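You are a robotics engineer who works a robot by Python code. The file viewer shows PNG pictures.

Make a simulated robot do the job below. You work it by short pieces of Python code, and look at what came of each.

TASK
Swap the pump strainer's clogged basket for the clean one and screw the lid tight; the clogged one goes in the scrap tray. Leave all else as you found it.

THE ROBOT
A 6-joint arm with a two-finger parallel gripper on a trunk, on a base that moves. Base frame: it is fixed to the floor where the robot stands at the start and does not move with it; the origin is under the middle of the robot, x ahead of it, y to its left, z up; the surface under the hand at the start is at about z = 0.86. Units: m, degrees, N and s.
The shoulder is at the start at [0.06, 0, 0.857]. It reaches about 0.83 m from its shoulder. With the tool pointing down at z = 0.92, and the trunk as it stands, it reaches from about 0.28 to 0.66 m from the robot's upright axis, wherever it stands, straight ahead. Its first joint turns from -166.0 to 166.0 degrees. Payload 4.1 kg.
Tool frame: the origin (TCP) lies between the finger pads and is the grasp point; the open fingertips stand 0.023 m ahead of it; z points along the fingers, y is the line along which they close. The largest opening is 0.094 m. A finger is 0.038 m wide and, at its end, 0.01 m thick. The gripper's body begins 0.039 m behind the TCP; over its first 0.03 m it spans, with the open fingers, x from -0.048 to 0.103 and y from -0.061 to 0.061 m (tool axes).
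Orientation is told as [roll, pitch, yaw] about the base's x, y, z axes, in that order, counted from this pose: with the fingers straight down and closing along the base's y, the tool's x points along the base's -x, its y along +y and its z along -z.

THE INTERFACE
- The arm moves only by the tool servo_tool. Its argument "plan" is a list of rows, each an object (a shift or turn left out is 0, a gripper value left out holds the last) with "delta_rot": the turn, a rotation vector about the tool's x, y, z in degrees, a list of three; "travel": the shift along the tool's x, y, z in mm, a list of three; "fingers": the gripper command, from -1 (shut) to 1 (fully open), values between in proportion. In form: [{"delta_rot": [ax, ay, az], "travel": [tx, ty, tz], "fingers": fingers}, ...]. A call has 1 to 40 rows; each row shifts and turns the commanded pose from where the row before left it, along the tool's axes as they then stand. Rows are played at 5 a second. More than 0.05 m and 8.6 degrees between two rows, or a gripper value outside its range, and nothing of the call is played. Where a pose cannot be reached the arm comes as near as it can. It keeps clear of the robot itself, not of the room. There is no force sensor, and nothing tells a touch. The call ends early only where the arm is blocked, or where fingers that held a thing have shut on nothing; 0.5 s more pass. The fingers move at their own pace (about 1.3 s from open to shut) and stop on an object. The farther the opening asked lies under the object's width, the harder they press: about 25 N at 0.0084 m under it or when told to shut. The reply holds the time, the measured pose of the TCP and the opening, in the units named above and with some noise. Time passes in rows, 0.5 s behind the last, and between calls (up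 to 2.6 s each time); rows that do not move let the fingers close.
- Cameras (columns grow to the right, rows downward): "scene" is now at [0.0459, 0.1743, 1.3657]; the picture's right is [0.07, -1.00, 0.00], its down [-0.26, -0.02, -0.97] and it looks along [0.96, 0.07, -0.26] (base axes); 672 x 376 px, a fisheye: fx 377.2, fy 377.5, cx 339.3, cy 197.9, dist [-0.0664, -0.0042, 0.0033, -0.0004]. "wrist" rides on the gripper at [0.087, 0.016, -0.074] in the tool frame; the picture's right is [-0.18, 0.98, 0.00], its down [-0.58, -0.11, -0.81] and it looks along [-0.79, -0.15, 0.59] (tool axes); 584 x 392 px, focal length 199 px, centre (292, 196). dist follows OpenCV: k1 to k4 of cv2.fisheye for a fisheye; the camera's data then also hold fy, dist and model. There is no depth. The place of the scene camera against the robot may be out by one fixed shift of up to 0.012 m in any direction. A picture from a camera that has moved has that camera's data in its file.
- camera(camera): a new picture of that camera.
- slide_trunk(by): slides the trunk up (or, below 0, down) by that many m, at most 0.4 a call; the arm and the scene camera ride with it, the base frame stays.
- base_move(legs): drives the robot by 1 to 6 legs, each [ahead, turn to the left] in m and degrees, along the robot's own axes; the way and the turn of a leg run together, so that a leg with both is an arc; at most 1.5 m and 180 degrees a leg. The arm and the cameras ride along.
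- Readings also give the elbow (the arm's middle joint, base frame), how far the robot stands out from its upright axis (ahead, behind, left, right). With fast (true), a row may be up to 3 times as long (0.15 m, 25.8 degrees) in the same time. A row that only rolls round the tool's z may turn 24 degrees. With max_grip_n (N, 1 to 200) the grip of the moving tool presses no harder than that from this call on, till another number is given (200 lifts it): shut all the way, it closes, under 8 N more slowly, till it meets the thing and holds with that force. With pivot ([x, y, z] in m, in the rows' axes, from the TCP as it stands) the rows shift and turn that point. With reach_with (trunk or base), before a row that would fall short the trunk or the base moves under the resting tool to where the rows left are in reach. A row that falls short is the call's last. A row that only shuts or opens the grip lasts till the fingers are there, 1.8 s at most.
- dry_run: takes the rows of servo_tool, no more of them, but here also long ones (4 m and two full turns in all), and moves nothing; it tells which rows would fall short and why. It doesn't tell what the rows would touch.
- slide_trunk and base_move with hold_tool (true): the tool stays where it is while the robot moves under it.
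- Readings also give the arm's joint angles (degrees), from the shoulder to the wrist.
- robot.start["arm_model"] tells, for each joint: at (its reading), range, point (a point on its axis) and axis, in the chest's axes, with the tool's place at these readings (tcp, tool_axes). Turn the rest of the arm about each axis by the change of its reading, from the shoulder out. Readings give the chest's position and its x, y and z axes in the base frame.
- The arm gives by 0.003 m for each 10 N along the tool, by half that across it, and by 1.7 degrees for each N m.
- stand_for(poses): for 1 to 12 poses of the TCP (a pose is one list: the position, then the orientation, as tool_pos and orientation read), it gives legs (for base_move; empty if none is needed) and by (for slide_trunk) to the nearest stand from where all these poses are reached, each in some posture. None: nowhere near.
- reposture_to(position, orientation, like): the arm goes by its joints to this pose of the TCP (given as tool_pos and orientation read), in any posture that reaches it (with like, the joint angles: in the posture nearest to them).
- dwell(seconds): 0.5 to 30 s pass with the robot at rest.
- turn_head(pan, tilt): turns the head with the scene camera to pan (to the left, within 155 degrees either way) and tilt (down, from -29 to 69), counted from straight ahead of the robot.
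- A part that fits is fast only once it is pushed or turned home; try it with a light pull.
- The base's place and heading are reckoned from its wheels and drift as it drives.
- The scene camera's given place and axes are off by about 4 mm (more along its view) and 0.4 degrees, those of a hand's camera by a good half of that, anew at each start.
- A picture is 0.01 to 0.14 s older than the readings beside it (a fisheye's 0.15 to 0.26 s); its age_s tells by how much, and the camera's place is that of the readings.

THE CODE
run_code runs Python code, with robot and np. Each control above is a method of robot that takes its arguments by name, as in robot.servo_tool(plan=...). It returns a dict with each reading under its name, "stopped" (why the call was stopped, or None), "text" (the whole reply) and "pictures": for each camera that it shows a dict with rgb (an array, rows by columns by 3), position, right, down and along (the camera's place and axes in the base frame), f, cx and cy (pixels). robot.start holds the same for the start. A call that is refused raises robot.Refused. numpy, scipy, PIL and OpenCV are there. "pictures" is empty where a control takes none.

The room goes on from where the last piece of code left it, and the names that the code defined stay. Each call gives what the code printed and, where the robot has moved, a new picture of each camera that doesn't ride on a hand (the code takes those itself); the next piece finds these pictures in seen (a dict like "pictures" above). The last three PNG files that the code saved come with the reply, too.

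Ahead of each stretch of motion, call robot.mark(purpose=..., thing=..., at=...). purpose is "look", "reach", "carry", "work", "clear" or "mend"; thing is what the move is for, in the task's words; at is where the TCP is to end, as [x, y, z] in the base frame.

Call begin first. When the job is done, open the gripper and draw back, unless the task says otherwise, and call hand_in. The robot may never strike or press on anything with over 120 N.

Request:
begin()

```text
The code runs in /workdir/runs/start0.
time: 0.0
tool_pos: [0.3768, 0.205, 1.1464]
orientation: [0.0, 0.0, 0.0]
gripper_width: 0.0938
joint angles: [-32.8, 8.4, 0.0, 59.0, 0.0, 112.6, 32.8]
elbow: [0.1284, 0.0439, 1.1591]
trunk travel left (down, up): [-0.287, 0.303]
robot x, y, heading: [0.0012, 0.0021, -0.1]
stands out: [0.43, 0.255, 0.283, 0.268]
chest position: [0.0006, -0.0001, 0.8561]
chest axes: [[1.0, 0.0, 0.0], [0.0, 1.0, -0.0001], [0.0, 0.0001, 1.0]]
head pan, tilt: [4.2, 15.0]
at 0 s; pictures: scene
```

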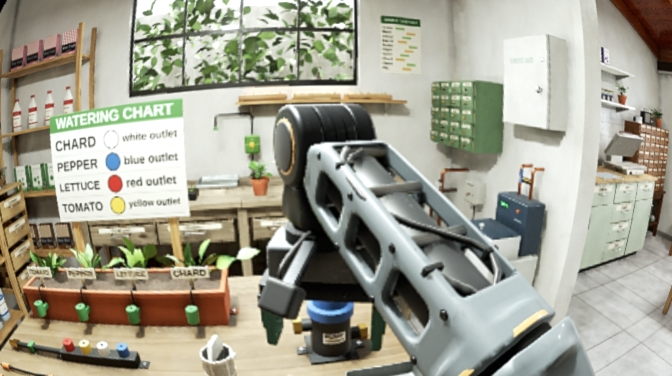

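```python
from PIL import Image
import json
print({k:v for k,v in robot.start.items() if k not in('pictures','text')})
def save(p,name,s=2):
    im=Image.fromarray(p['rgb']); im=im.resize((im.width*s,im.height*s),Image.LANCZOS); im.save(name)
w=robot.camera(camera='wrist'); print(w['text'])
p=w['pictures']['wrist']; print({k:v for k,v in p.items() if k!='rgb'}); save(p,'w0.png')
s=robot.camera(camera='scene'); p=s['pictures']['scene']; print({k:v for k,v in p.items() if k!='rgb'}); save(p,'s0.png')
```

```text
{'stopped': None, 'time': 0.0, 'tool_pos': [0.3768, 0.205, 1.1464], 'orientation': [0.0, 0.0, 0.0], 'gripper_width': 0.0938, 'joint angles': [-32.8, 8.4, 0.0, 59.0, 0.0, 112.6, 32.8], 'elbow': [0.1284, 0.0439, 1.1591], 'trunk travel left (down, up)': [-0.287, 0.303], 'robot x, y, heading': [0.0012, 0.0021, -0.1], 'stands out': [0.43, 0.255, 0.283, 0.268], 'chest position': [0.0006, -0.0001, 0.8561], 'chest axes': [[1.0, 0.0, 0.0], [0.0, 1.0, -0.0001], [0.0, 0.0001, 1.0]], 'head pan, tilt': [4.2, 15.0], 'arm_model': {'at': [-32.83, 8.38, 0.0, 58.98, 0.0, 112.64, 32.83], 'range': [[-164.0, 164.0], [-84.0, 118.0], [0.0, 0.0], [2.0, 147.0], [-164.0, 164.0], [-115.0, 115.0], [-172.0, 172.0]], 'point': [[0.06, -0.0001, -0.1608], [0.06, -0.0001, 0.0001], [0.0715, 0.0073, 0.0927], [0.1284, 0.044, 0.3036], [0.2002, 0.0904, 0.3786], [0.3779, 0.205, 0.4667], [0.3779, 0.205, 0.3967]], 'axis': [[0.0, 0.0001, -1.0], [-0.5422, 0.8403, 0.0001], [0.0, 0.0, 0.0], [-0.5422, 0.8403, 0.0001], [0.7755, 0.5004, 0.385], [-0.5422, 0.8403, 0.0001], [0.0, 0.0001, -1.0]], 'slides': [False, False, False, False, False, False, False], 'tcp': [0.3779, 0.205, 0.2897], 'tool_axes': [[-1.0, 0.0, 0.0], [0.0, 1.0, 0.0001], [0.0, 0.0001, -1.0]]}}
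taken
{'position': array([0.2908, 0.2208, 1.2205]), 'right': array([ 1.851e-01,  9.827e-01, -3.000e-04]), 'down': array([ 0.5815, -0.1092,  0.8062]), 'along': array([ 0.7922, -0.1495, -0.5916]), 'f': 199.1, 'cx': 292.0, 'cy': 196.0, 'age_s': 0.036}
{'position': array([0.0459, 0.1743, 1.3657]), 'right': array([ 7.300e-02, -9.973e-01,  1.000e-04]), 'down': array([-0.2579, -0.019 , -0.966 ]), 'along': array([ 0.9634,  0.0705, -0.2586]), 'f': 377.2, 'cx': 339.3, 'cy': 197.9, 'fy': 377.5, 'dist': array([-0.0664, -0.0042,  0.0033, -0.0004]), 'model': 'fisheye', 'age_s': 0.178}
at 0 s; pictures: w0.png, s0.png
```

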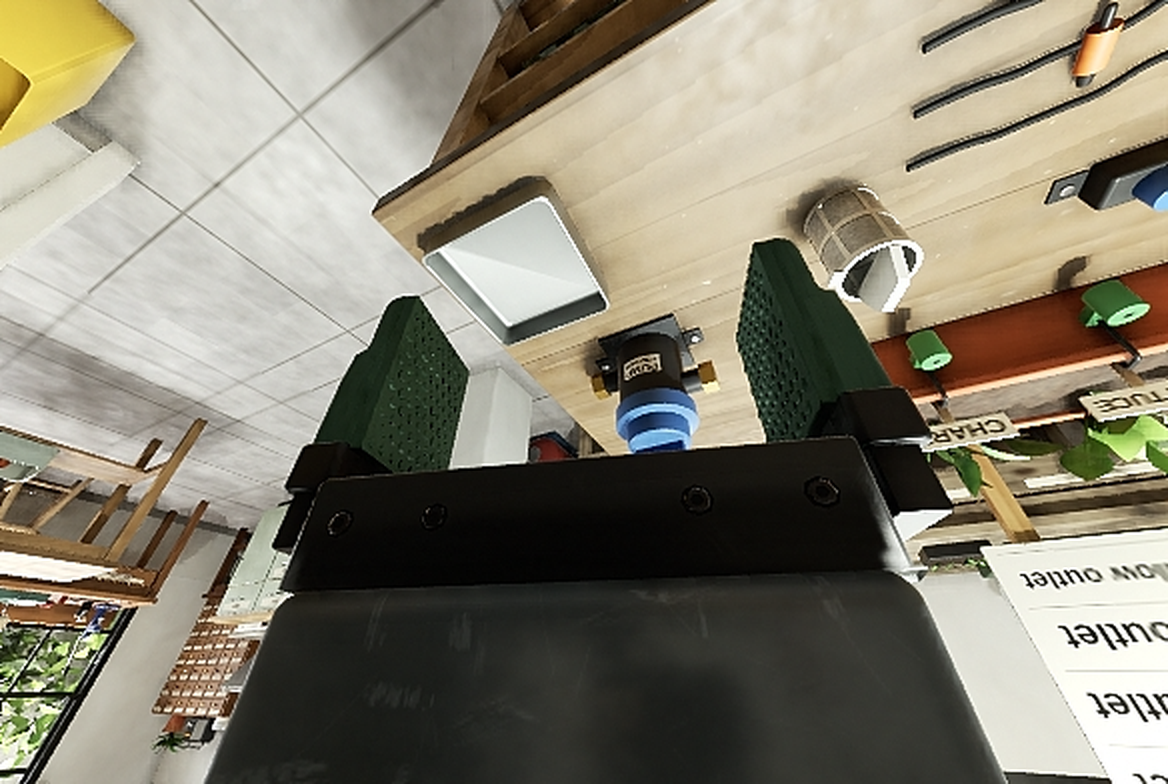

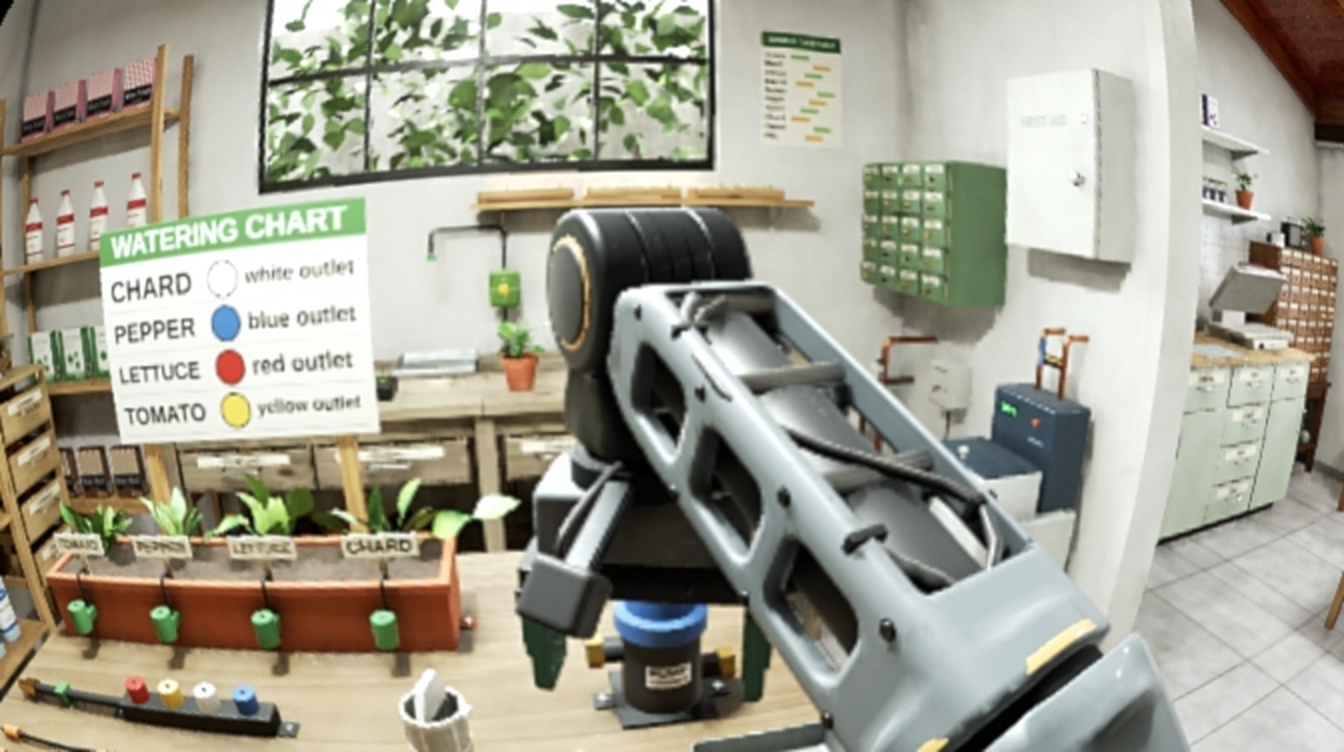

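```python
import cv2
from scipy.spatial.transform import Rotation as Rot
W0=w['pictures']['wrist']; S0=s['pictures']['scene']
def ray(p,u,v):
    if p.get('model')=='fisheye':
        K=np.array([[p['f'],0,p['cx']],[0,p['fy'],p['cy']],[0,0,1.]])
        x,y=cv2.fisheye.undistortPoints(np.array([[[u,v]]],float),K,np.array(p['dist'],float))[0,0]
    else:
        x=(u-p['cx'])/p['f']; y=(v-p['cy'])/p['f']
    d=x*np.array(p['right'])+y*np.array(p['down'])+np.array(p['along'])
    return np.array(p['position']),d/np.linalg.norm(d)
def onz(p,u,v,z):
    o,d=ray(p,u,v); return o+d*(z-o[2])/d[2]
def proj(p,P):
    P=np.atleast_2d(P)-np.array(p['position'])
    c=np.stack([P@np.array(p['right']),P@np.array(p['down']),P@np.array(p['along'])],1)
    if p.get('model')=='fisheye':
        r=np.hypot(c[:,0],c[:,1]); th=np.arctan2(r,c[:,2]); k=p['dist']
        td=th*(1+k[0]*th**2+k[1]*th**4+k[2]*th**6+k[3]*th**8)
        return np.stack([p['cx']+p['f']*td*c[:,0]/r,p['cy']+p['fy']*td*c[:,1]/r],1)
    return np.stack([p['cx']+p['f']*c[:,0]/c[:,2],p['cy']+p['f']*c[:,1]/c[:,2]],1)
def tri(*obs):
    A=np.zeros((3,3));b=np.zeros(3);rs=[]
    for p,u,v in obs:
        o,d=ray(p,u,v);M=np.eye(3)-np.outer(d,d);A+=M;b+=M@o;rs.append((o,M))
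    X=np.linalg.solve(A,b); return X,[float(np.linalg.norm(M@(X-o))) for o,M in rs]
def crop(p,box,name,s=6,grid=True,pts=None):
    x0,y0,x1,y1=box
    im=cv2.resize(np.ascontiguousarray(p['rgb'][y0:y1,x0:x1]),None,fx=s,fy=s,interpolation=cv2.INTER_CUBIC)
    if grid:
        for x in range((x0+9)//10*10,x1,10):
            X=int((x-x0+.5)*s); cv2.line(im,(X,0),(X,8),(255,0,0),1)
            if x%20==0 or s>=6: cv2.putText(im,str(x),(X-12,20),0,0.4,(255,0,0),1)
        for y in range((y0+9)//10*10,y1,10):
            Y=int((y-y0+.5)*s); cv2.line(im,(0,Y),(8,Y),(255,0,0),1); cv2.putText(im,str(y),(10,Y+4),0,0.4,(255,0,0),1)
    if pts is not None:
        for (u,v) in proj(p,pts):
            if abs(u)<5000 and abs(v)<5000: cv2.circle(im,(int((u-x0+.5)*s),int((v-y0+.5)*s)),1,(255,0,255),-1)
    Image.fromarray(im).save(name)
print('basket',onz(W0,422,110,.86),'pump',onz(W0,325,174,.86),'tray',onz(W0,258,130,.86))
robot.mark(purpose='look',thing='pump strainer, clean basket and scrap tray',at=[0.3768,0.205,1.1464])
r=robot.turn_head(pan=0,tilt=42); print(r['text'])
```

```text
basket [0.54463158 0.42762501 0.86      ] pump [0.69255021 0.23427494 0.86      ] tray [0.52915903 0.10279539 0.86      ]
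time: 1.3
tool_pos: [0.3768, 0.205, 1.1464]
orientation: [0.0, 0.0, 0.0]
gripper_width: 0.0938
joint angles: [-32.8, 8.4, 0.0, 59.0, 0.0, 112.6, 32.8]
elbow: [0.1284, 0.0439, 1.1591]
trunk travel left (down, up): [-0.287, 0.303]
robot x, y, heading: [0.0012, 0.0021, -0.1]
stands out: [0.43, 0.255, 0.276, 0.268]
chest position: [0.0006, -0.0001, 0.8561]
chest axes: [[1.0, 0.0, 0.0], [0.0, 1.0, -0.0001], [0.0, 0.0001, 1.0]]
head pan, tilt: [0.0, 42.1]
at 1 s; pictures: scene
```

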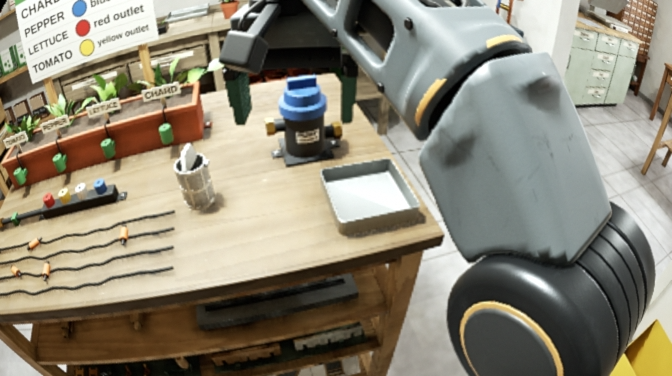

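```python
def grab(cam,n=5):
    ps=[robot.camera(camera=cam)['pictures'][cam] for i in range(n)]
    p=dict(ps[-1]); p['rgb']=np.mean([q['rgb'].astype(float) for q in ps],0).round().astype(np.uint8)
    for k in('position','right','down','along'): p[k]=np.mean([q[k] for q in ps],0)
    return p
S1=grab('scene'); W1=grab('wrist')
print({k:v for k,v in S1.items() if k!='rgb'})
crop(S1,(255,65,355,175),'a.png',9)
crop(S1,(160,130,240,220),'b.png',10)
crop(W1,(280,80,480,235),'c.png',6)
```

```text
{'position': array([0.0333, 0.1665, 1.3177]), 'right': array([ 0.e+00, -1.e+00,  1.e-04]), 'down': array([-0.6699,  0.    , -0.7425]), 'along': array([ 7.425e-01, -1.000e-04, -6.699e-01]), 'f': 377.2, 'cx': 339.3, 'cy': 197.9, 'fy': 377.5, 'dist': array([-0.0664, -0.0042,  0.0033, -0.0004]), 'model': 'fisheye', 'age_s': 0.184}
at 1 s; pictures: a.png, b.png, c.png
```

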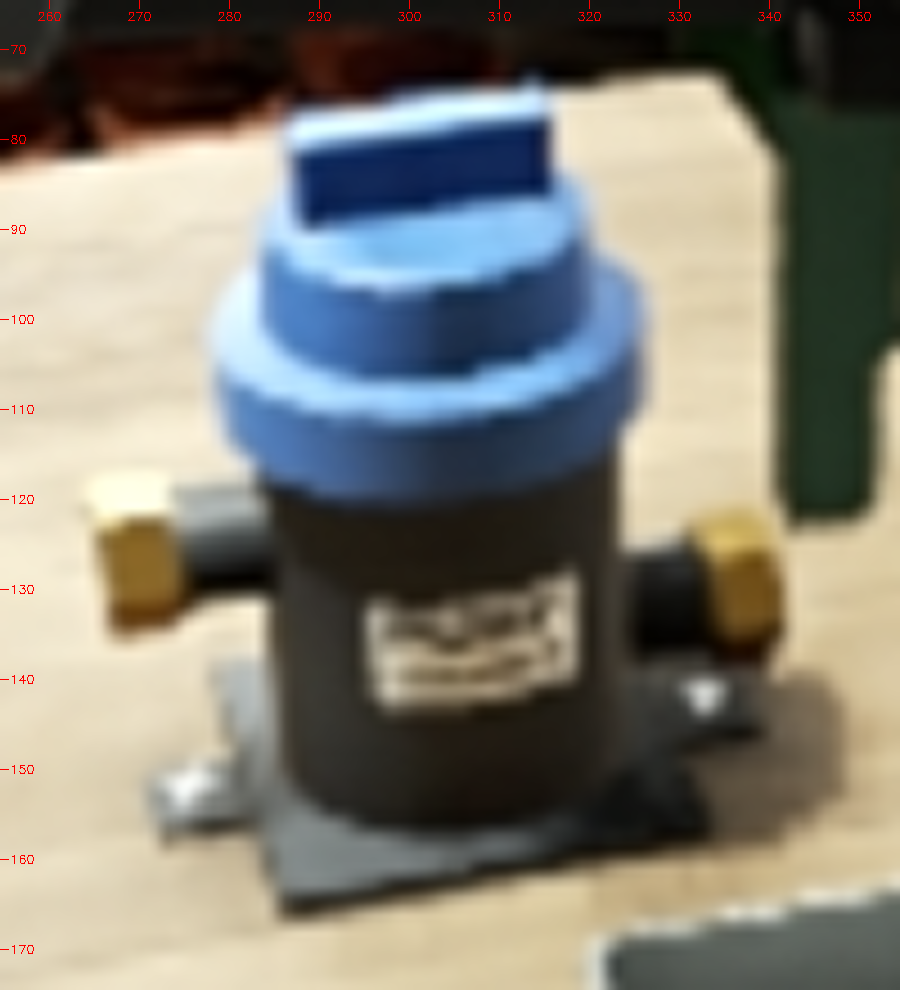

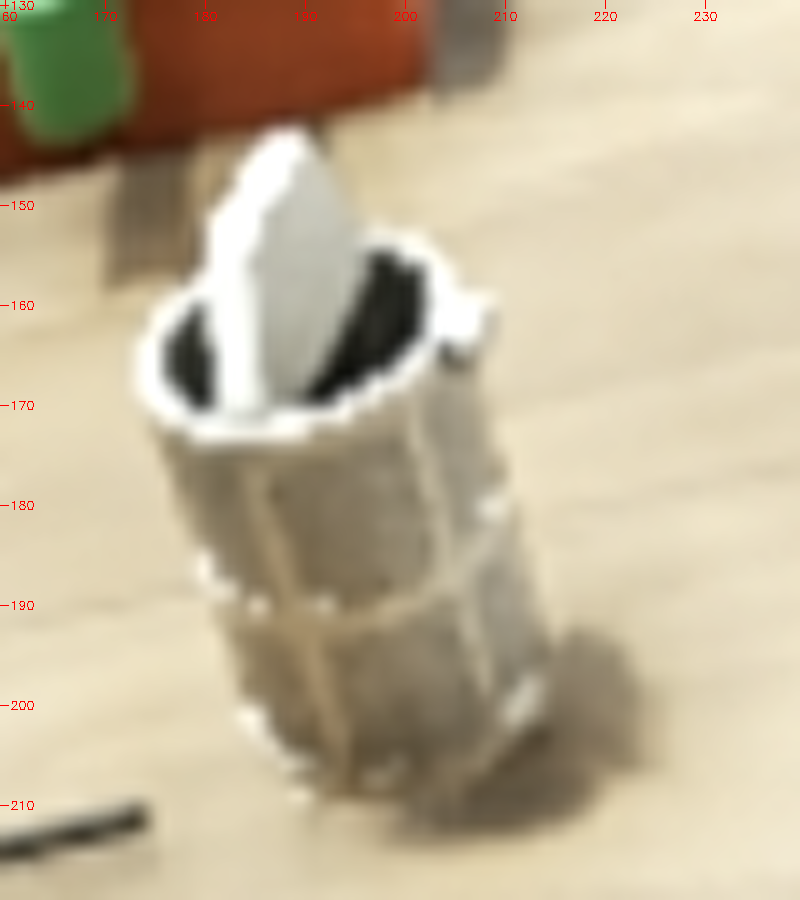

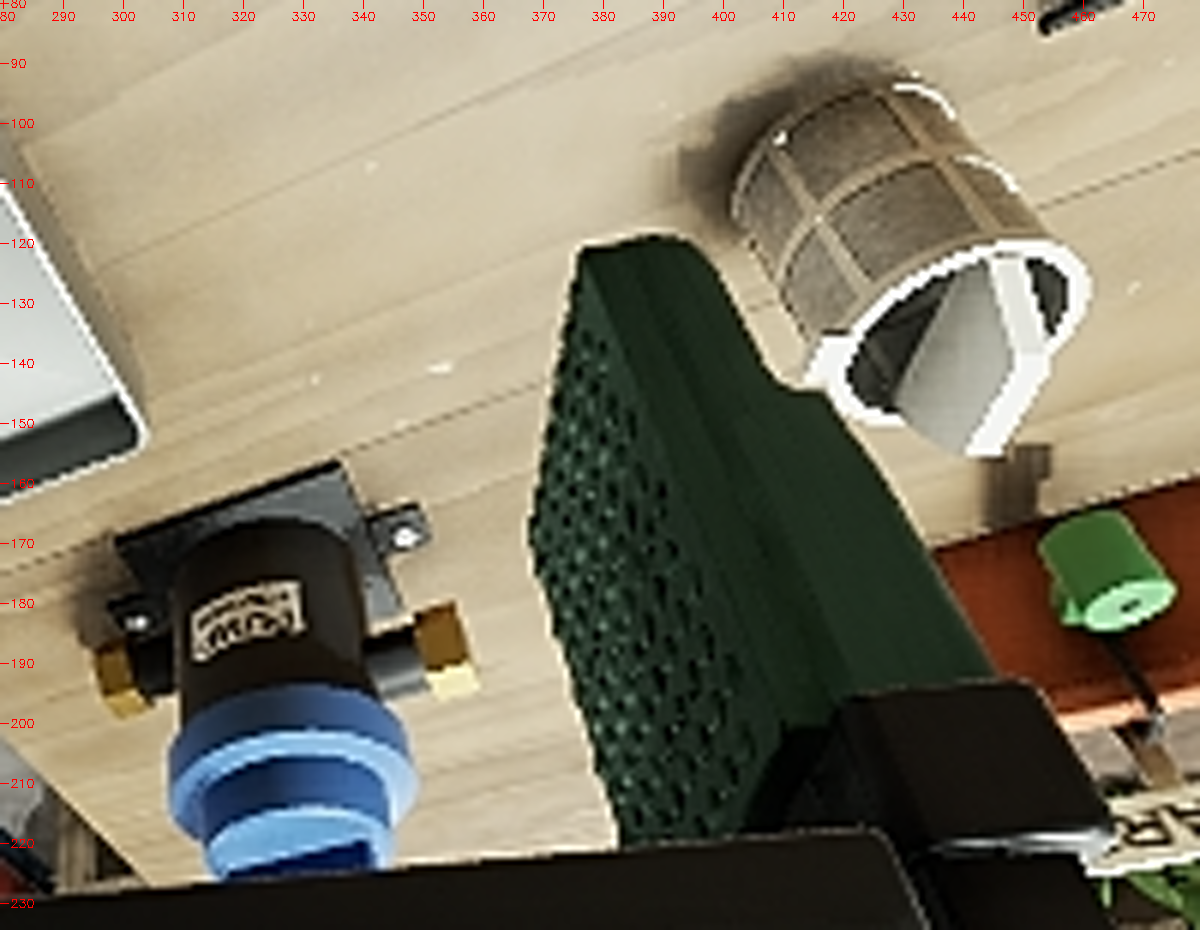

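```python
crop(S1,(305,145,455,260),'a.png',7)
crop(W1,(175,70,320,185),'b.png',7)
crop(S0,(280,285,400,376),'c.png',8)
for n,a,b in [('lscrew',(275.5,152),(346.8,169)),('rscrew',(333,141.7),(302.5,183.3)),('plateFL',(286,164.5),(335.5,157.5)),('hose',(174,211),(453,84.5)),('lug',(206,161),(416.5,139)),('finA',(182,152),(451.5,139)),('finB',(188.5,143),(443.5,155))]:
    print(n,tri((S1,*a),(W1,*b)),onz(S1,*a,.865),onz(W1,*b,.865))
```

```text
lscrew (array([0.65600871, 0.29096673, 0.88340312]), [0.005288789529223914, 0.005288789529223848]) [0.67973069 0.30124158 0.865     ] [0.67838969 0.28966017 0.865     ]
rscrew (array([0.67471645, 0.17718203, 0.89523389]), [0.0028043888398752758, 0.0028043888398752294]) [0.71688906 0.18008338 0.865     ] [0.71365195 0.17065199 0.865     ]
plateFL (array([0.61124902, 0.26423191, 0.88523419]), [0.005184136368518778, 0.005184136368518801]) [0.63524996 0.27362025 0.865     ] [0.6332871  0.26184893 0.865     ]
hose (array([0.51246306, 0.47968376, 0.8482998 ]), [0.005726907924572505, 0.00572690792457248]) [0.49852296 0.47522613 0.865     ] [0.50077064 0.46146283 0.865     ]
lug (array([0.54515519, 0.39664395, 0.94094786]), [0.0061724852152843885, 0.006172485215284393]) [0.65285982 0.45177826 0.865     ] [0.61124054 0.43526804 0.865     ]
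finA (array([0.52861283, 0.4311231 , 0.97223205]), [0.006539757051755869, 0.006539757051755979]) [0.69073849 0.52416796 0.865     ] [0.62528144 0.50990679 0.865     ]
finB (array([0.56828084, 0.43574637, 0.96527729]), [0.0045754463329882155, 0.0045754463329882285]) [0.72691635 0.51977643 0.865     ] [0.67231321 0.5119879  0.865     ]
at 1 s; pictures: a.png, b.png, c.png
```

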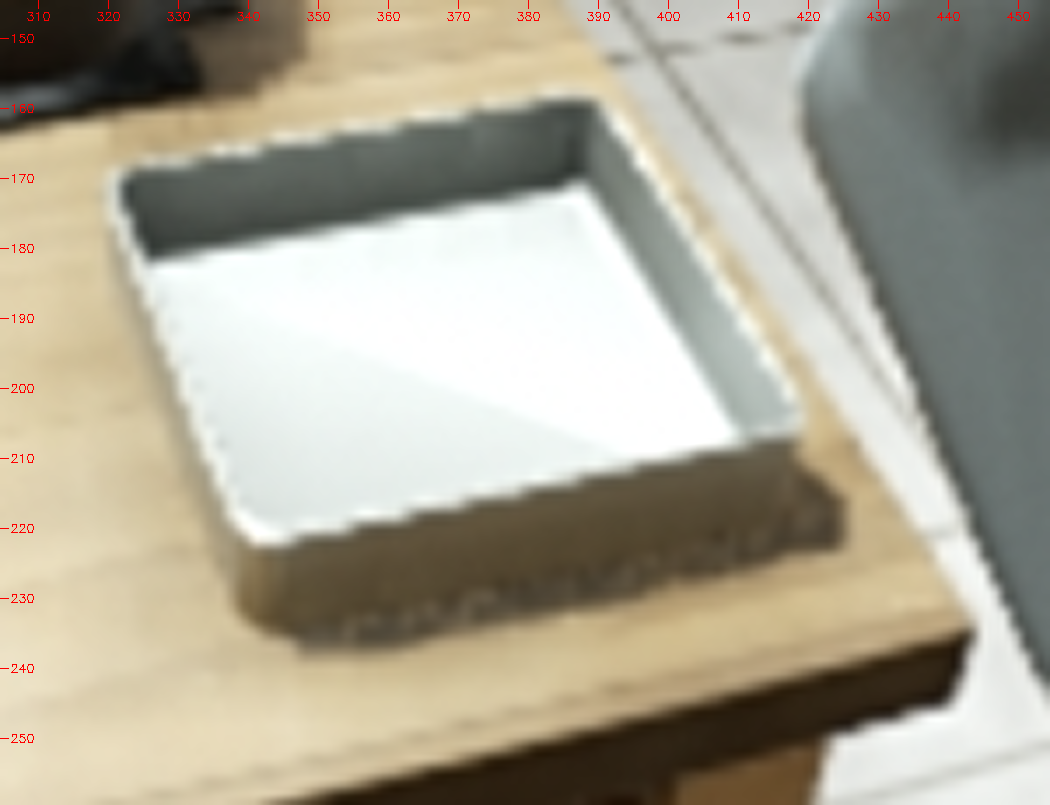

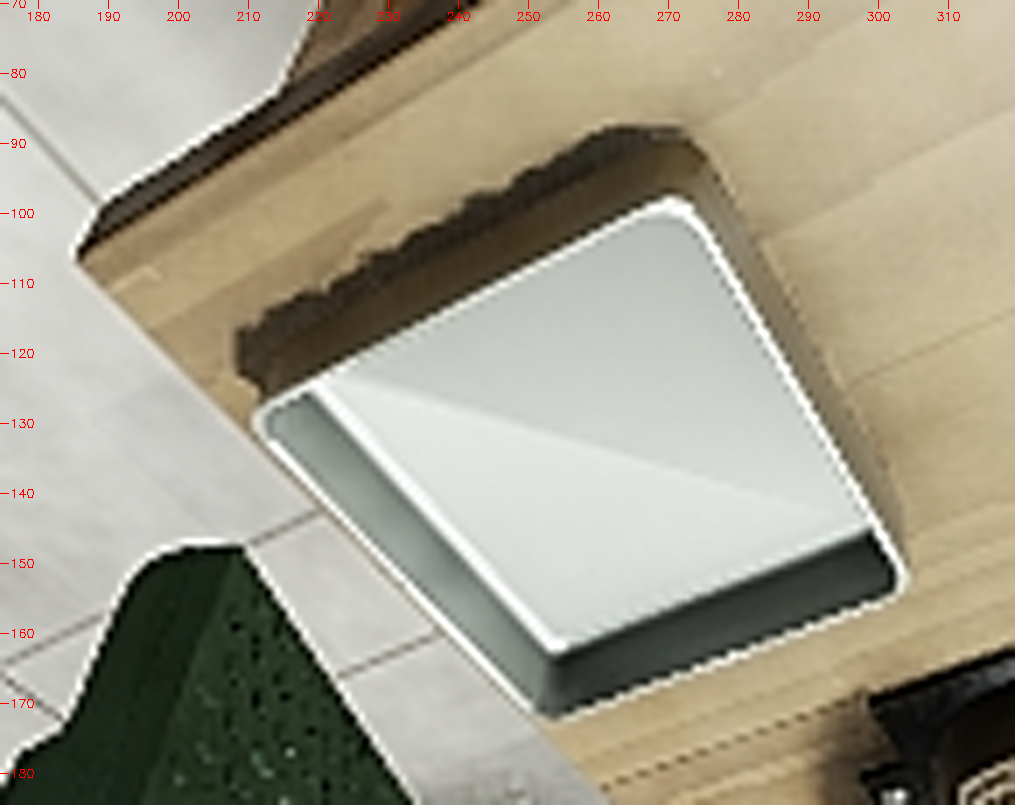

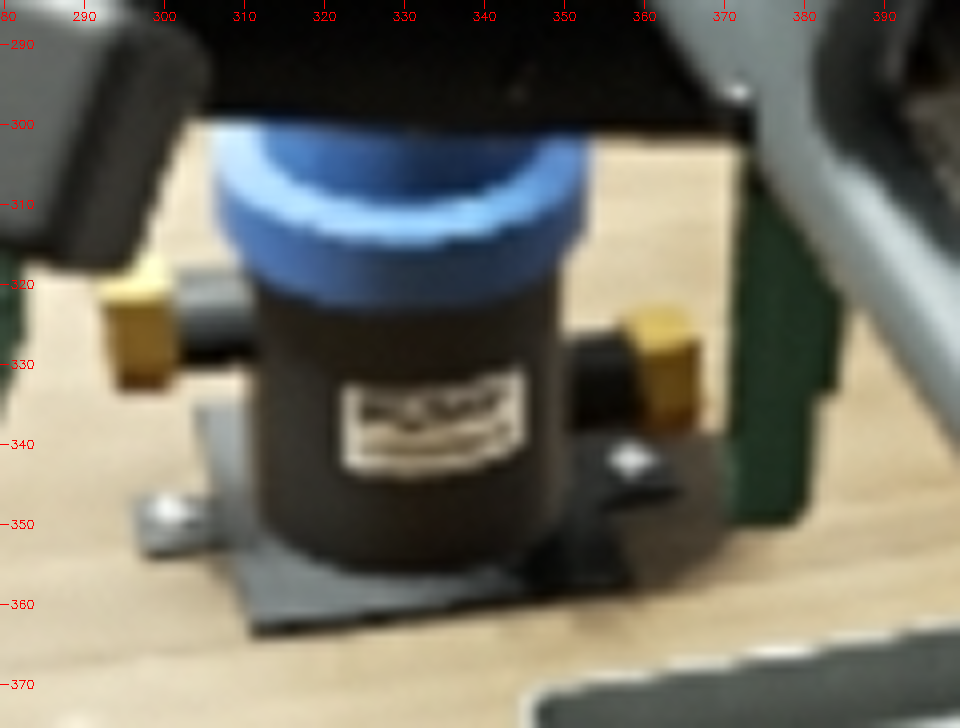

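```python
SOFF=np.array([0,-0.011,0])
def fixs(p):
    q=dict(p); q['position']=np.array(p['position'])+SOFF; return q
S1c=fixs(S1); S0c=fixs(S0)
print('edge',onz(S1c,443,234,.86),onz(S1c,305,256,.86),onz(S1c,100,303,.86),onz(S1c,10,314,.86),onz(W1,185.5,106.5,.86),onz(W1,243,70,.86),onz(W1,355,0,.86))
for n,a,b in [('trayFL',(340.5,221.5),(271,98.5)),('trayFR',(418,206),(211.5,130)),('trayBR',(389.5,158),(253,172)),('trayBL',(320.5,169.5),(303.5,153))]:
    print(n,tri((S1c,*a),(W1,*b)),onz(S1c,*a,.89),onz(W1,*b,.89))
for n,a,b in [('corner',(443,234),(185.5,106.5)),('lscrew',(275.5,152),(346.8,169)),('rscrew',(333,141.7),(302.5,183.3)),('hose',(174,211),(453,84.5)),('lug',(206,161),(416.5,139)),('finA',(182,152),(451.5,139)),('finB',(188.5,143),(443.5,155))]:
    print(n,tri((S1c,*a),(W1,*b)))
def circ(c,r,z,n=60):
    t=np.linspace(0,2*np.pi,n,endpoint=False); return np.stack([c[0]+r*np.cos(t),c[1]+r*np.sin(t),np.full(n,z)],1)
def onx(p,u,v,x):
    o,d=ray(p,u,v); return o+d*(x-o[0])/d[0]
C=np.array([0.692,0.230])
print('bar top',onx(S1c,301,77.5,C[0]),'bar base',onx(S1c,302,87.5,C[0]-.006),'dome top',onx(S1c,302,96.5,C[0]-.035),'dome base',onx(S1c,302,107,C[0]-.035),'ring top',onx(S1c,302,111.5,C[0]-.047),'ring bottom',onx(S1c,302,120.5,C[0]-.047),'body base',onx(S1c,304,156.5,C[0]-.039))
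print(onx(W1,329,214,C[0]-.035),onx(W1,329,205,C[0]-.035),onx(W1,328,201.5,C[0]-.047),onx(W1,327,194,C[0]-.047),onx(W1,323,166.5,C[0]-.039))
# finger outline in tool frame
def Rtool(o): return Rot.from_euler('xyz',o,degrees=True).as_matrix()@np.diag([-1.,1,-1])
T0=np.array([0.3768,0.205,1.1464])
for (u,v),y in [((377,121),.047),((367.5,167),.047),((382,219),.047),((209,147.5),-.047),((233,187),-.047),((225,233),-.047),((186,220),-.047)]:
    o,d=ray(W1,u,v); X=o+d*(T0[1]+y-o[1])/d[1]; print((u,v),Rtool([0,0,0]).T@(X-T0))
print(robot.stand_for(poses=[[.692,.23,.96,0,0,0],[.692,.23,1.13,0,0,0],[.548,.43,.96,0,0,0],[.548,.43,1.12,0,0,0],[.53,.1,.97,0,0,0]]))
crop(W1,(130,100,490,290),'a.png',4)
```

```text
edge [ 0.4496051  -0.01983629  0.86      ] [0.40500622 0.20910438 0.86      ] [0.28286813 0.54878662 0.86      ] [0.20904601 0.78576019 0.86      ] [ 0.45399291 -0.01581766  0.86      ] [0.41469749 0.11535788 0.86      ] [0.36322674 0.29078725 0.86      ]
trayFL (array([0.45649772, 0.1532285 , 0.88517174]), [0.000330973559434371, 0.00033097355943443316]) [0.45154519 0.15353799 0.89      ] [0.45428427 0.15389557 0.89      ]
trayFR (array([0.49782727, 0.01947686, 0.88061217]), [0.0007618650830758732, 0.0007618650830758477]) [0.48703827 0.02303063 0.89      ] [0.49270303 0.02427448 0.89      ]
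trayBR (array([0.62791106, 0.05826406, 0.88432387]), [0.0021650165022270296, 0.002165016502226989]) [0.62299257 0.05790046 0.89      ] [0.61992006 0.0630033  0.89      ]
trayBL (array([0.58040632, 0.19060139, 0.89369909]), [0.0007750633490358, 0.0007750633490358558]) [0.58585489 0.19026983 0.89      ] [0.58313248 0.19095178 0.89      ]
corner (array([ 0.45942644, -0.02373761,  0.8487039 ]), [0.0004680990133640819, 0.0004680990133640383])
lscrew (array([0.67378742, 0.28892229, 0.86918915]), [7.985840899471501e-05, 7.985840899476993e-05])
rscrew (array([0.71316014, 0.16989207, 0.86648305]), [0.0011998298986727392, 0.0011998298986728444])
hose (array([0.50555885, 0.46792573, 0.85751934]), [0.0011583388113380595, 0.0011583388113380895])
lug (array([0.53408116, 0.38486326, 0.95118232]), [0.0013622847985508312, 0.0013622847985506916])
finA (array([0.51343838, 0.41496044, 0.9854936 ]), [0.00236366189524739, 0.002363661895247188])
finB (array([0.54730685, 0.41693304, 0.98185845]), [0.0005147400832120178, 0.000514740083212148])
bar top [0.692      0.22794471 1.03018283] bar base [0.686     0.2263787 1.0114228] dome top [0.657      0.22412658 1.0063023 ] dome base [0.657      0.22523966 0.98393294] ring top [0.645      0.22438832 0.98076916] ring bottom [0.645      0.22541212 0.96123963] body base [0.653      0.22704137 0.87162595]
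[0.657      0.23048384 1.0044172 ] [0.657      0.23290174 0.98211015] [0.645      0.23139109 0.98090401] [0.645      0.23133079 0.96108801] [0.653      0.23050329 0.8700121 ]
(377, 121) [0.02060866 0.047      0.01568066]
(367.5, 167) [-0.01550106  0.047       0.01845405]
(382, 219) [-0.01830035  0.047      -0.01895475]
(209, 147.5) [ 0.01838628 -0.047       0.01880491]
(233, 187) [-0.01647304 -0.047       0.01639602]
(225, 233) [-0.01914747 -0.047      -0.01867912]
(186, 220) [ 0.01606702 -0.047      -0.02884298]
{'stopped': None, 'text': 'legs: [[0.0, 26.6], [0.1677, 0.0], [0.0, -11.6]]\nby: 0.3', 'legs': [[0.0, 26.6], [0.1677, 0.0], [0.0, -11.6]], 'by': 0.3, 'pictures': {}}
at 1 s; pictures: scene, a.png
```

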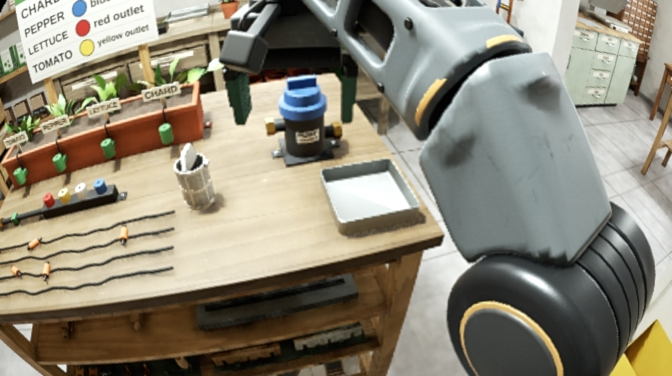

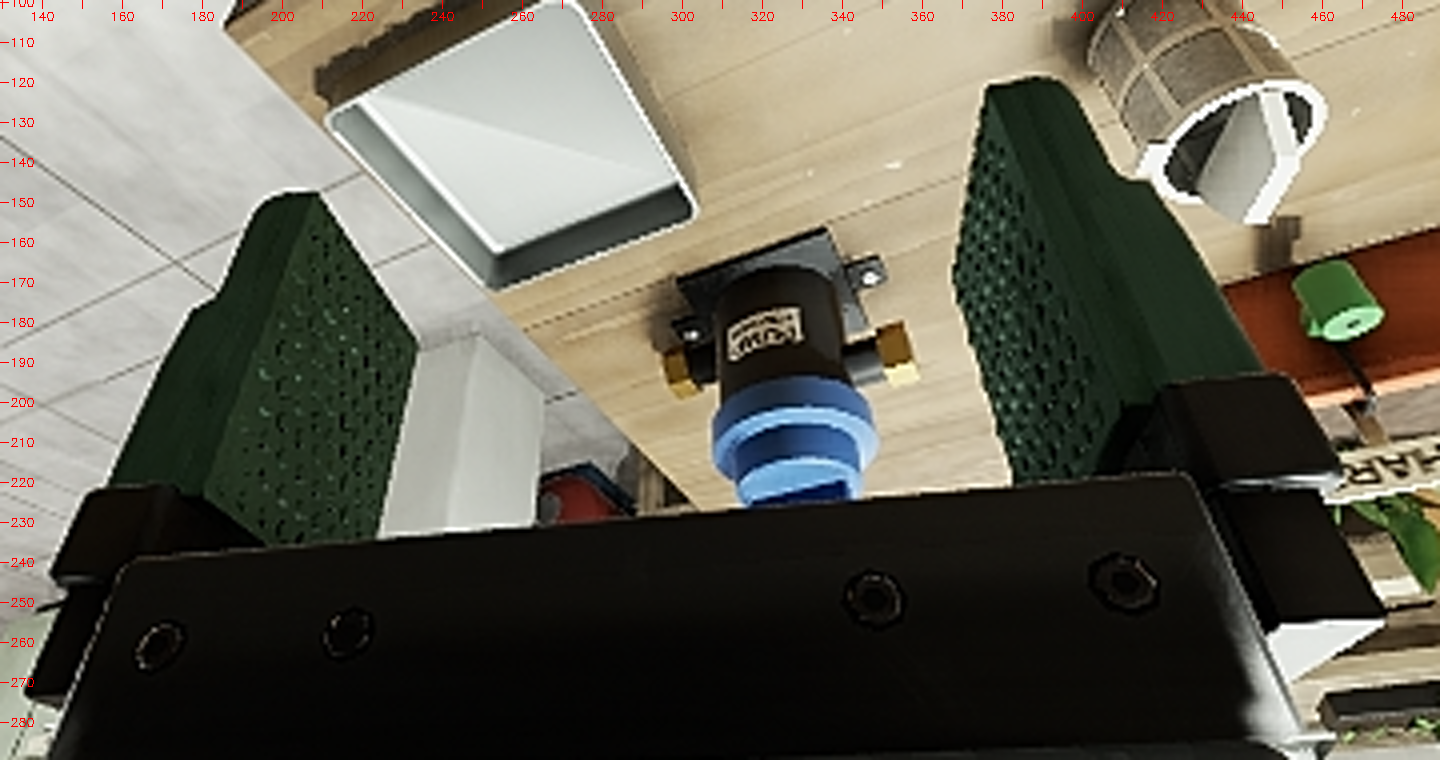

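```python
robot.mark(purpose='reach',thing="pump strainer's lid",at=[0.692,0.230,1.03])
r=robot.base_move(legs=[[0.11,17]]); print(r['text'])
if not r['stopped']:
    r=robot.slide_trunk(by=0.2,hold_tool=True); print(r['text'])
S2=fixs(grab('scene')); W2=grab('wrist'); save(W2,'w.png'); save(S2,'s.png')
```

```text
time: 2.9
tool_pos: [0.408, 0.3249, 1.1472]
orientation: [0.0, 0.0, 17.3]
gripper_width: 0.0938
joint angles: [-32.8, 8.4, 0.0, 58.8, 0.0, 112.7, 32.8]
elbow: [0.2162, 0.0963, 1.1579]
trunk travel left (down, up): [-0.287, 0.303]
robot x, y, heading: [0.106, 0.0177, 17.3]
stands out: [0.43, 0.26, 0.276, 0.268]
chest position: [0.1084, 0.0173, 0.8577]
chest axes: [[0.9545, 0.2982, -0.0001], [-0.2982, 0.9545, -0.0001], [0.0, 0.0002, 1.0]]
head pan, tilt: [0.0, 42.1]
time: 6.2
tool_pos: [0.4067, 0.3249, 1.1453]
orientation: [0.0, 0.0, 17.4]
gripper_width: 0.0938
joint angles: [-32.8, 1.2, 0.0, 102.2, 0.0, 76.7, 32.8]
elbow: [0.192, 0.0669, 1.3668]
trunk travel left (down, up): [-0.487, 0.103]
robot x, y, heading: [0.1058, 0.0176, 17.4]
stands out: [0.43, 0.26, 0.276, 0.268]
chest position: [0.1077, 0.0173, 1.0529]
chest axes: [[0.9543, 0.2989, 0.0], [-0.2989, 0.9543, -0.0001], [0.0, 0.0001, 1.0]]
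head pan, tilt: [0.0, 42.1]
at 6 s; pictures: scene, w.png, s.png
```

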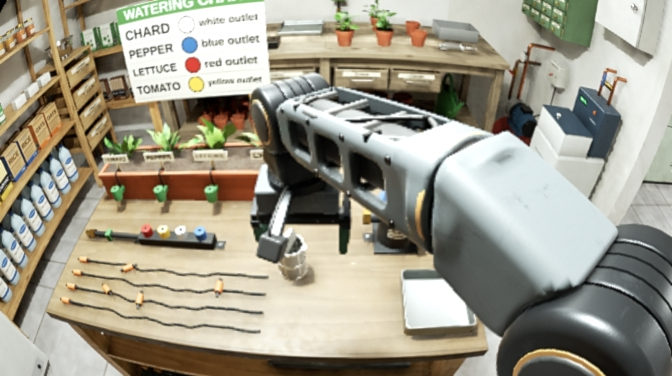

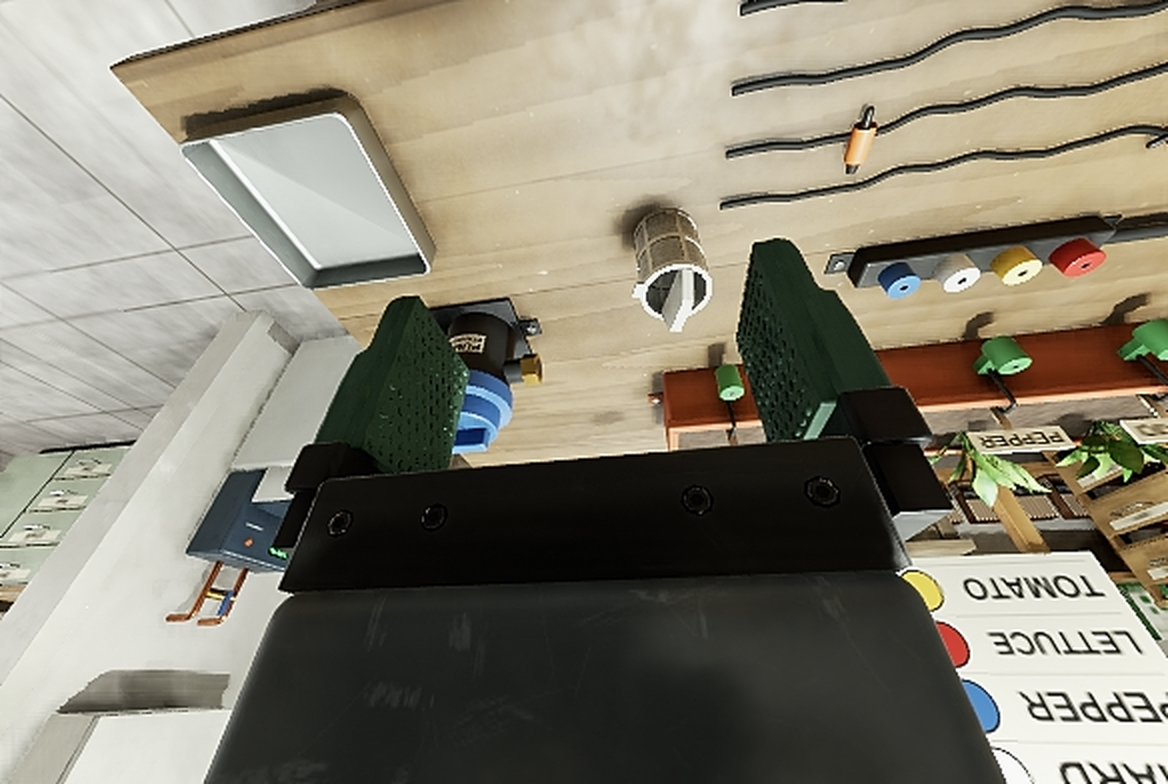

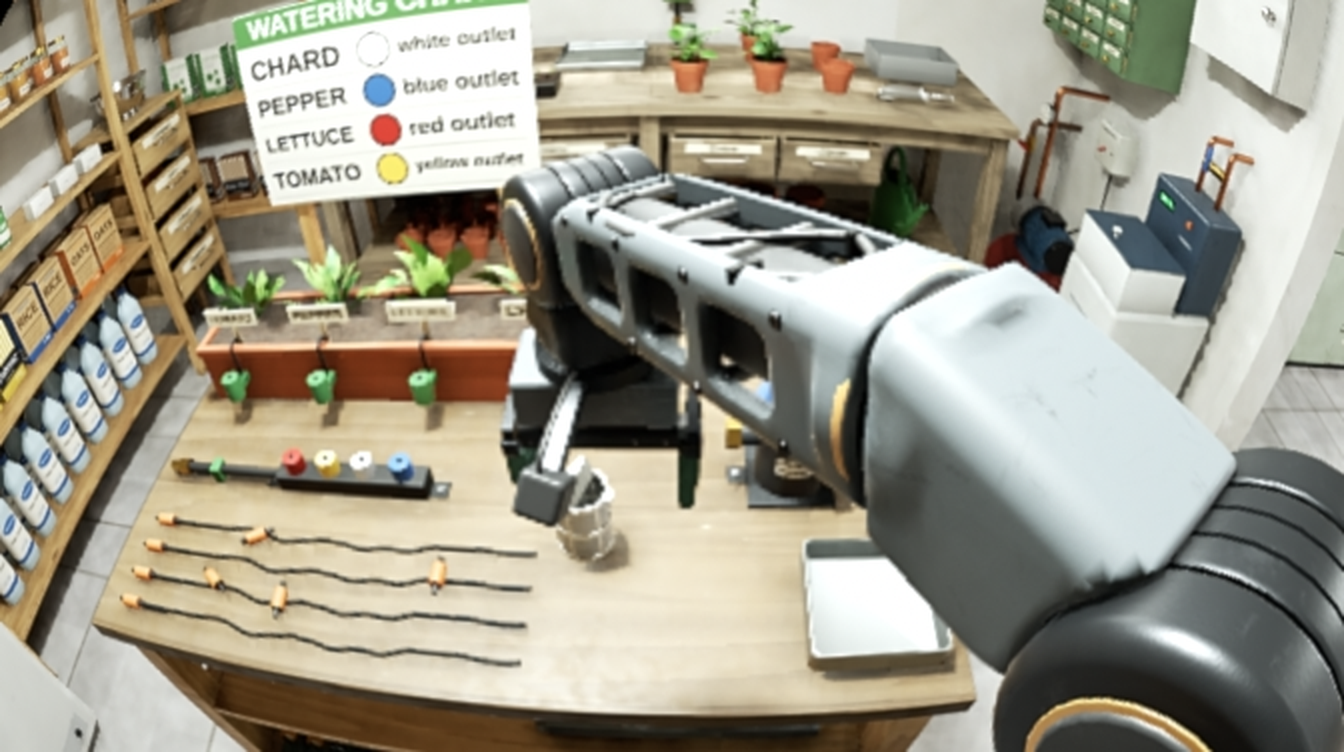

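```python
crop(W2,(295,90,375,175),'a.png',11)
crop(W2,(205,135,290,235),'b.png',10)
a=onz(S1c,286.5,79.5,1.028); b=onz(S1c,315.5,76,1.028); print(a,b,(a+b)/2,np.linalg.norm(a-b),np.degrees(np.arctan2(*(b-a)[1::-1])))
a=onz(S1c,287.5,81.3,1.028); b=onz(S1c,315.5,77.6,1.028); print(a,b,np.degrees(np.arctan2(*(b-a)[1::-1])))
a=onz(S1c,288,89.7,1.008); b=onz(S1c,316,86,1.008); print(a,b,np.degrees(np.arctan2(*(b-a)[1::-1])))
cmd={'p':np.array(r['tool_pos']),'R':Rtool(r['orientation']),'yaw':r['orientation'][2]}
def fing(wd): return float(np.clip(wd/0.094*2-1,-1,1))
def mkrows(poses,f=None):
    p,R=cmd['p'].copy(),cmd['R'].copy(); rows=[]
    for i,q in enumerate(poses):
        P=np.array(q[:3]); Rn=Rtool([0,0,q[3]]) if len(q)==4 else Rtool([q[4],q[5],q[3]])
        row={'travel':(R.T@(P-p)*1000).round(4).tolist(),'delta_rot':Rot.from_matrix(R.T@Rn).as_rotvec(degrees=True).round(4).tolist()}
        if f is not None:
            fi=f[i] if hasattr(f,'__len__') else f
            if fi is not None: row['fingers']=fi
        rows.append(row); p,R=P,Rn
    return rows,p,R
def path(wps,v=0.04,w=8.0,blend=0.03,ramp=2):
    # flowing path through waypoints [x,y,z,yaw], corners rounded, eased at both ends
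    Q=np.array([[*cmd['p'],cmd['yaw']]]+[list(q) for q in wps],float)
    seg=np.maximum(np.linalg.norm(np.diff(Q[:,:3],axis=0),axis=1)/v,np.abs(np.diff(Q[:,3]))/w)
    pts=[Q[0]]
    for i in range(1,len(Q)-1):
        l0=np.linalg.norm(Q[i,:3]-Q[i-1,:3]); l1=np.linalg.norm(Q[i+1,:3]-Q[i,:3])
        A=Q[i]+(Q[i-1]-Q[i])*min(.5,blend/max(l0,1e-6)); B=Q[i]+(Q[i+1]-Q[i])*min(.5,blend/max(l1,1e-6))
        for t in np.linspace(0,1,12): pts.append((1-t)**2*A+2*t*(1-t)*Q[i]+t*t*B)
    pts.append(Q[-1]); pts=np.array(pts)
    s=np.r_[0,np.cumsum(np.maximum(np.linalg.norm(np.diff(pts[:,:3],axis=0),axis=1)/v,np.abs(np.diff(pts[:,3]))/w)+1e-9)]
    n=1
    while True:
        k=np.arange(n); wt=np.minimum(1,np.minimum(k+1,n-k)/(ramp+1))
        if wt.sum()>=s[-1]: break
        n+=1
    u=np.cumsum(wt)/wt.sum()*s[-1]
    return np.stack([np.interp(u,s,pts[:,j]) for j in range(4)],1)
def brief(r): print('t',r['time'],'pos',r['tool_pos'],'ori',r['orientation'],'w',r['gripper_width'],'j',r['joint angles'],'chest z',r['chest position'][2],'stopped',r['stopped'],'| err mm',((np.array(r['tool_pos'])-cmd['p'])*1000).round(1),'yaw err',round((r['orientation'][2]-cmd['yaw']+180)%360-180,2))
def play(poses,f=None,dry=False,**kw):
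    rows,p,R=mkrows(poses,f)
    if dry: print(len(rows),robot.dry_run(plan=rows)['text']); return
    r=robot.servo_tool(plan=rows,**kw); cmd.update(p=p,R=R,yaw=float(poses[-1][3])); brief(r)
    if r['stopped']: print(r['text'])
    return r
def grip(f,**kw):
    r=robot.servo_tool(plan=[{'fingers':f}],**kw); brief(r); return r
P=path([[0.692,0.230,1.085,-75]]); play(P,fing(.06),dry=True)
play([[.692,.23,1.03,-75],[.692,.23,1.03,10],[.692,.23,1.03,100],[.692,.23,1.03,185],[.692,.23,1.14,185]],dry=True)
```

```text
[0.68939739 0.25558559 1.028     ] [0.70292513 0.20104953 1.028     ] [0.69616126 0.22831756 1.028     ] 0.056188801546259756 -76.06888508298377
[0.68062544 0.25259365 1.028     ] [0.69503633 0.20061056 1.028     ] -74.50542117789081
[0.68491473 0.25344189 1.008     ] [0.69907926 0.20045001 1.008     ] -75.0349110355962
14 every row is in reach
5 every row is in reach
at 6 s; pictures: scene, a.png, b.png
```

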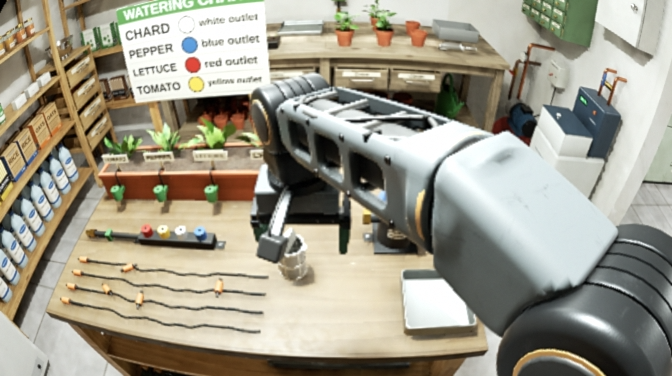

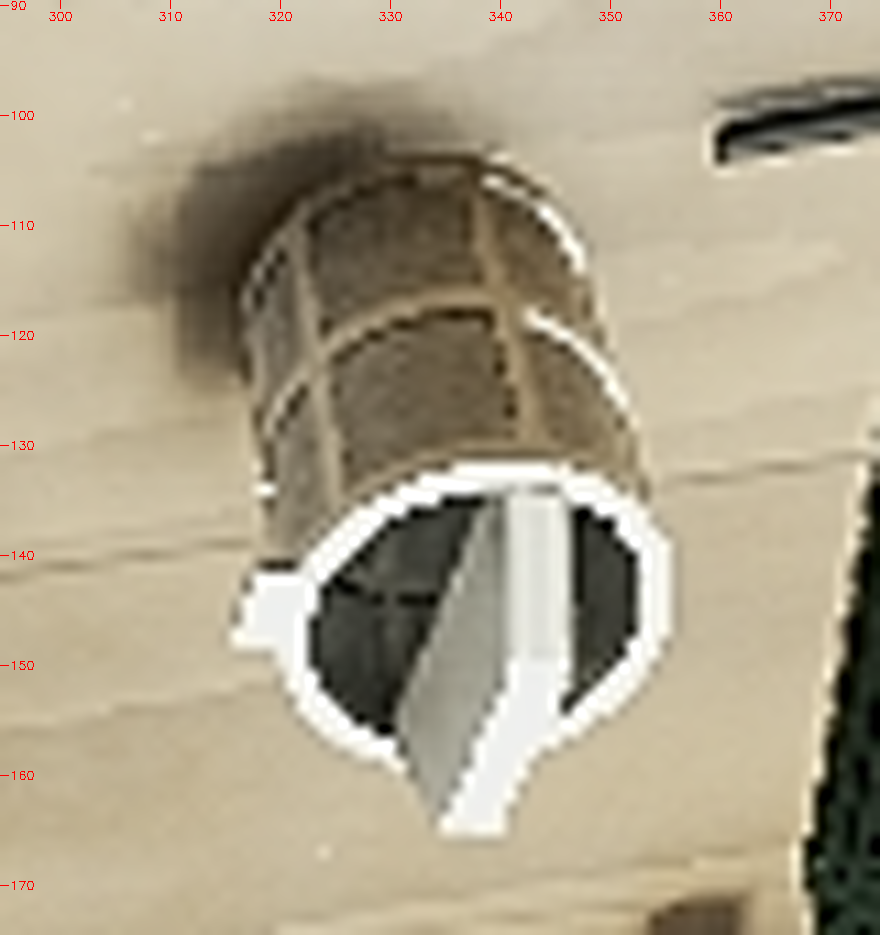

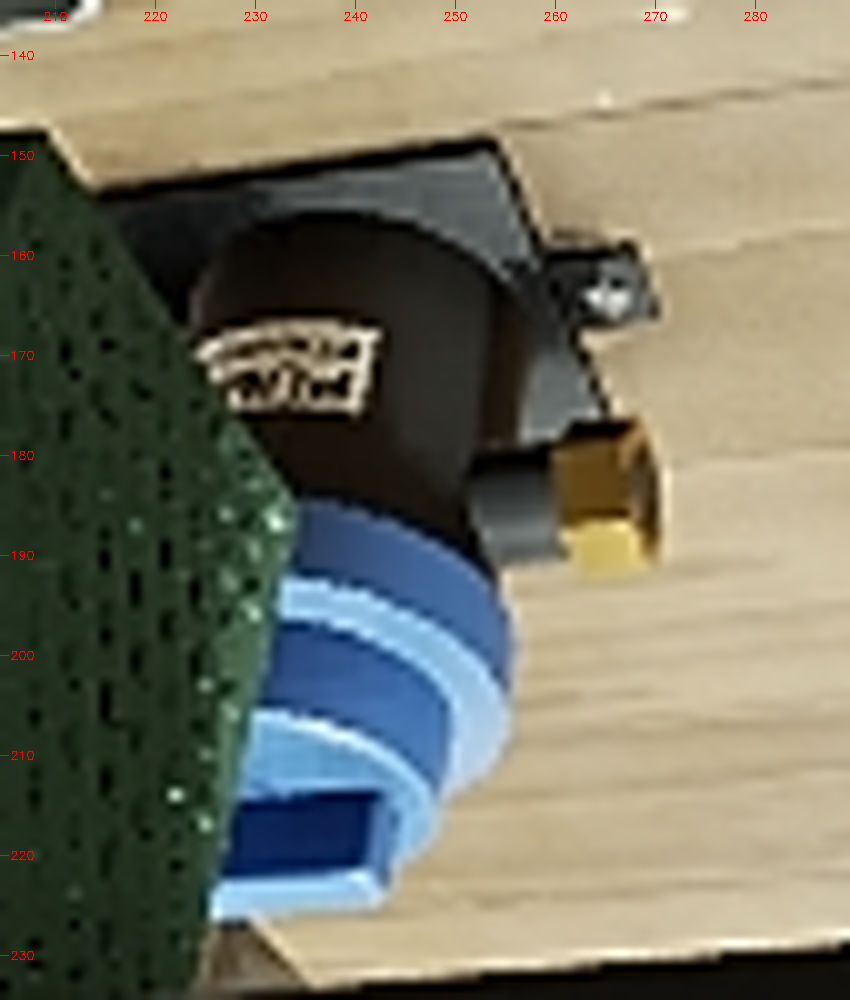

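```python
for n,a,b in [('lscrew',(346.8,169),(265.3,164)),('plateFL',(335.5,157.5),(253.5,149.7)),('hose',(453,84.5),(360,103)),('lug',(416.5,139),(319,145)),('finA',(451.5,139),(343.6,150)),('finB',(443.5,155),(337.3,165.3))]:
    print(n,tri((W1,*a),(W2,*b)))
robot.mark(purpose='reach',thing="pump strainer's lid",at=[0.692,0.230,1.03])
r=play(path([[0.692,0.229,1.085,-75]]),fing(.07))
W3=grab('wrist'); save(W3,'w.png'); print(W3['position'])
```

```text
lscrew (array([0.67701612, 0.28978412, 0.86488315]), [0.0010435000097229208, 0.0010435000097228928])
plateFL (array([0.63586975, 0.26222554, 0.86201596]), [0.0002159778631068275, 0.0002159778631069662])
hose (array([0.49950223, 0.46184947, 0.86460265]), [0.0013826617400656347, 0.0013826617400656228])
lug (array([0.54039804, 0.38813863, 0.94306819]), [0.0003656959625803667, 0.0003656959625806361])
finA (array([0.52161527, 0.42113309, 0.97397611]), [0.0008673050891642864, 0.0008673050891643919])
finB (array([0.55165925, 0.41995416, 0.97733791]), [6.782682998066319e-05, 6.782682998033936e-05])
t 9.5 pos [0.6924, 0.2289, 1.0865] ori [-0.3, 0.2, -75.0] w 0.0701 j [-2.7, 38.8, 0.0, 59.2, 0.1, 82.3, 95.1] chest z 1.0529 stopped None | err mm [ 0.4 -0.1  1.5] yaw err 0.0
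[0.686  0.316  1.1619]
at 9 s; pictures: scene, w.png
```

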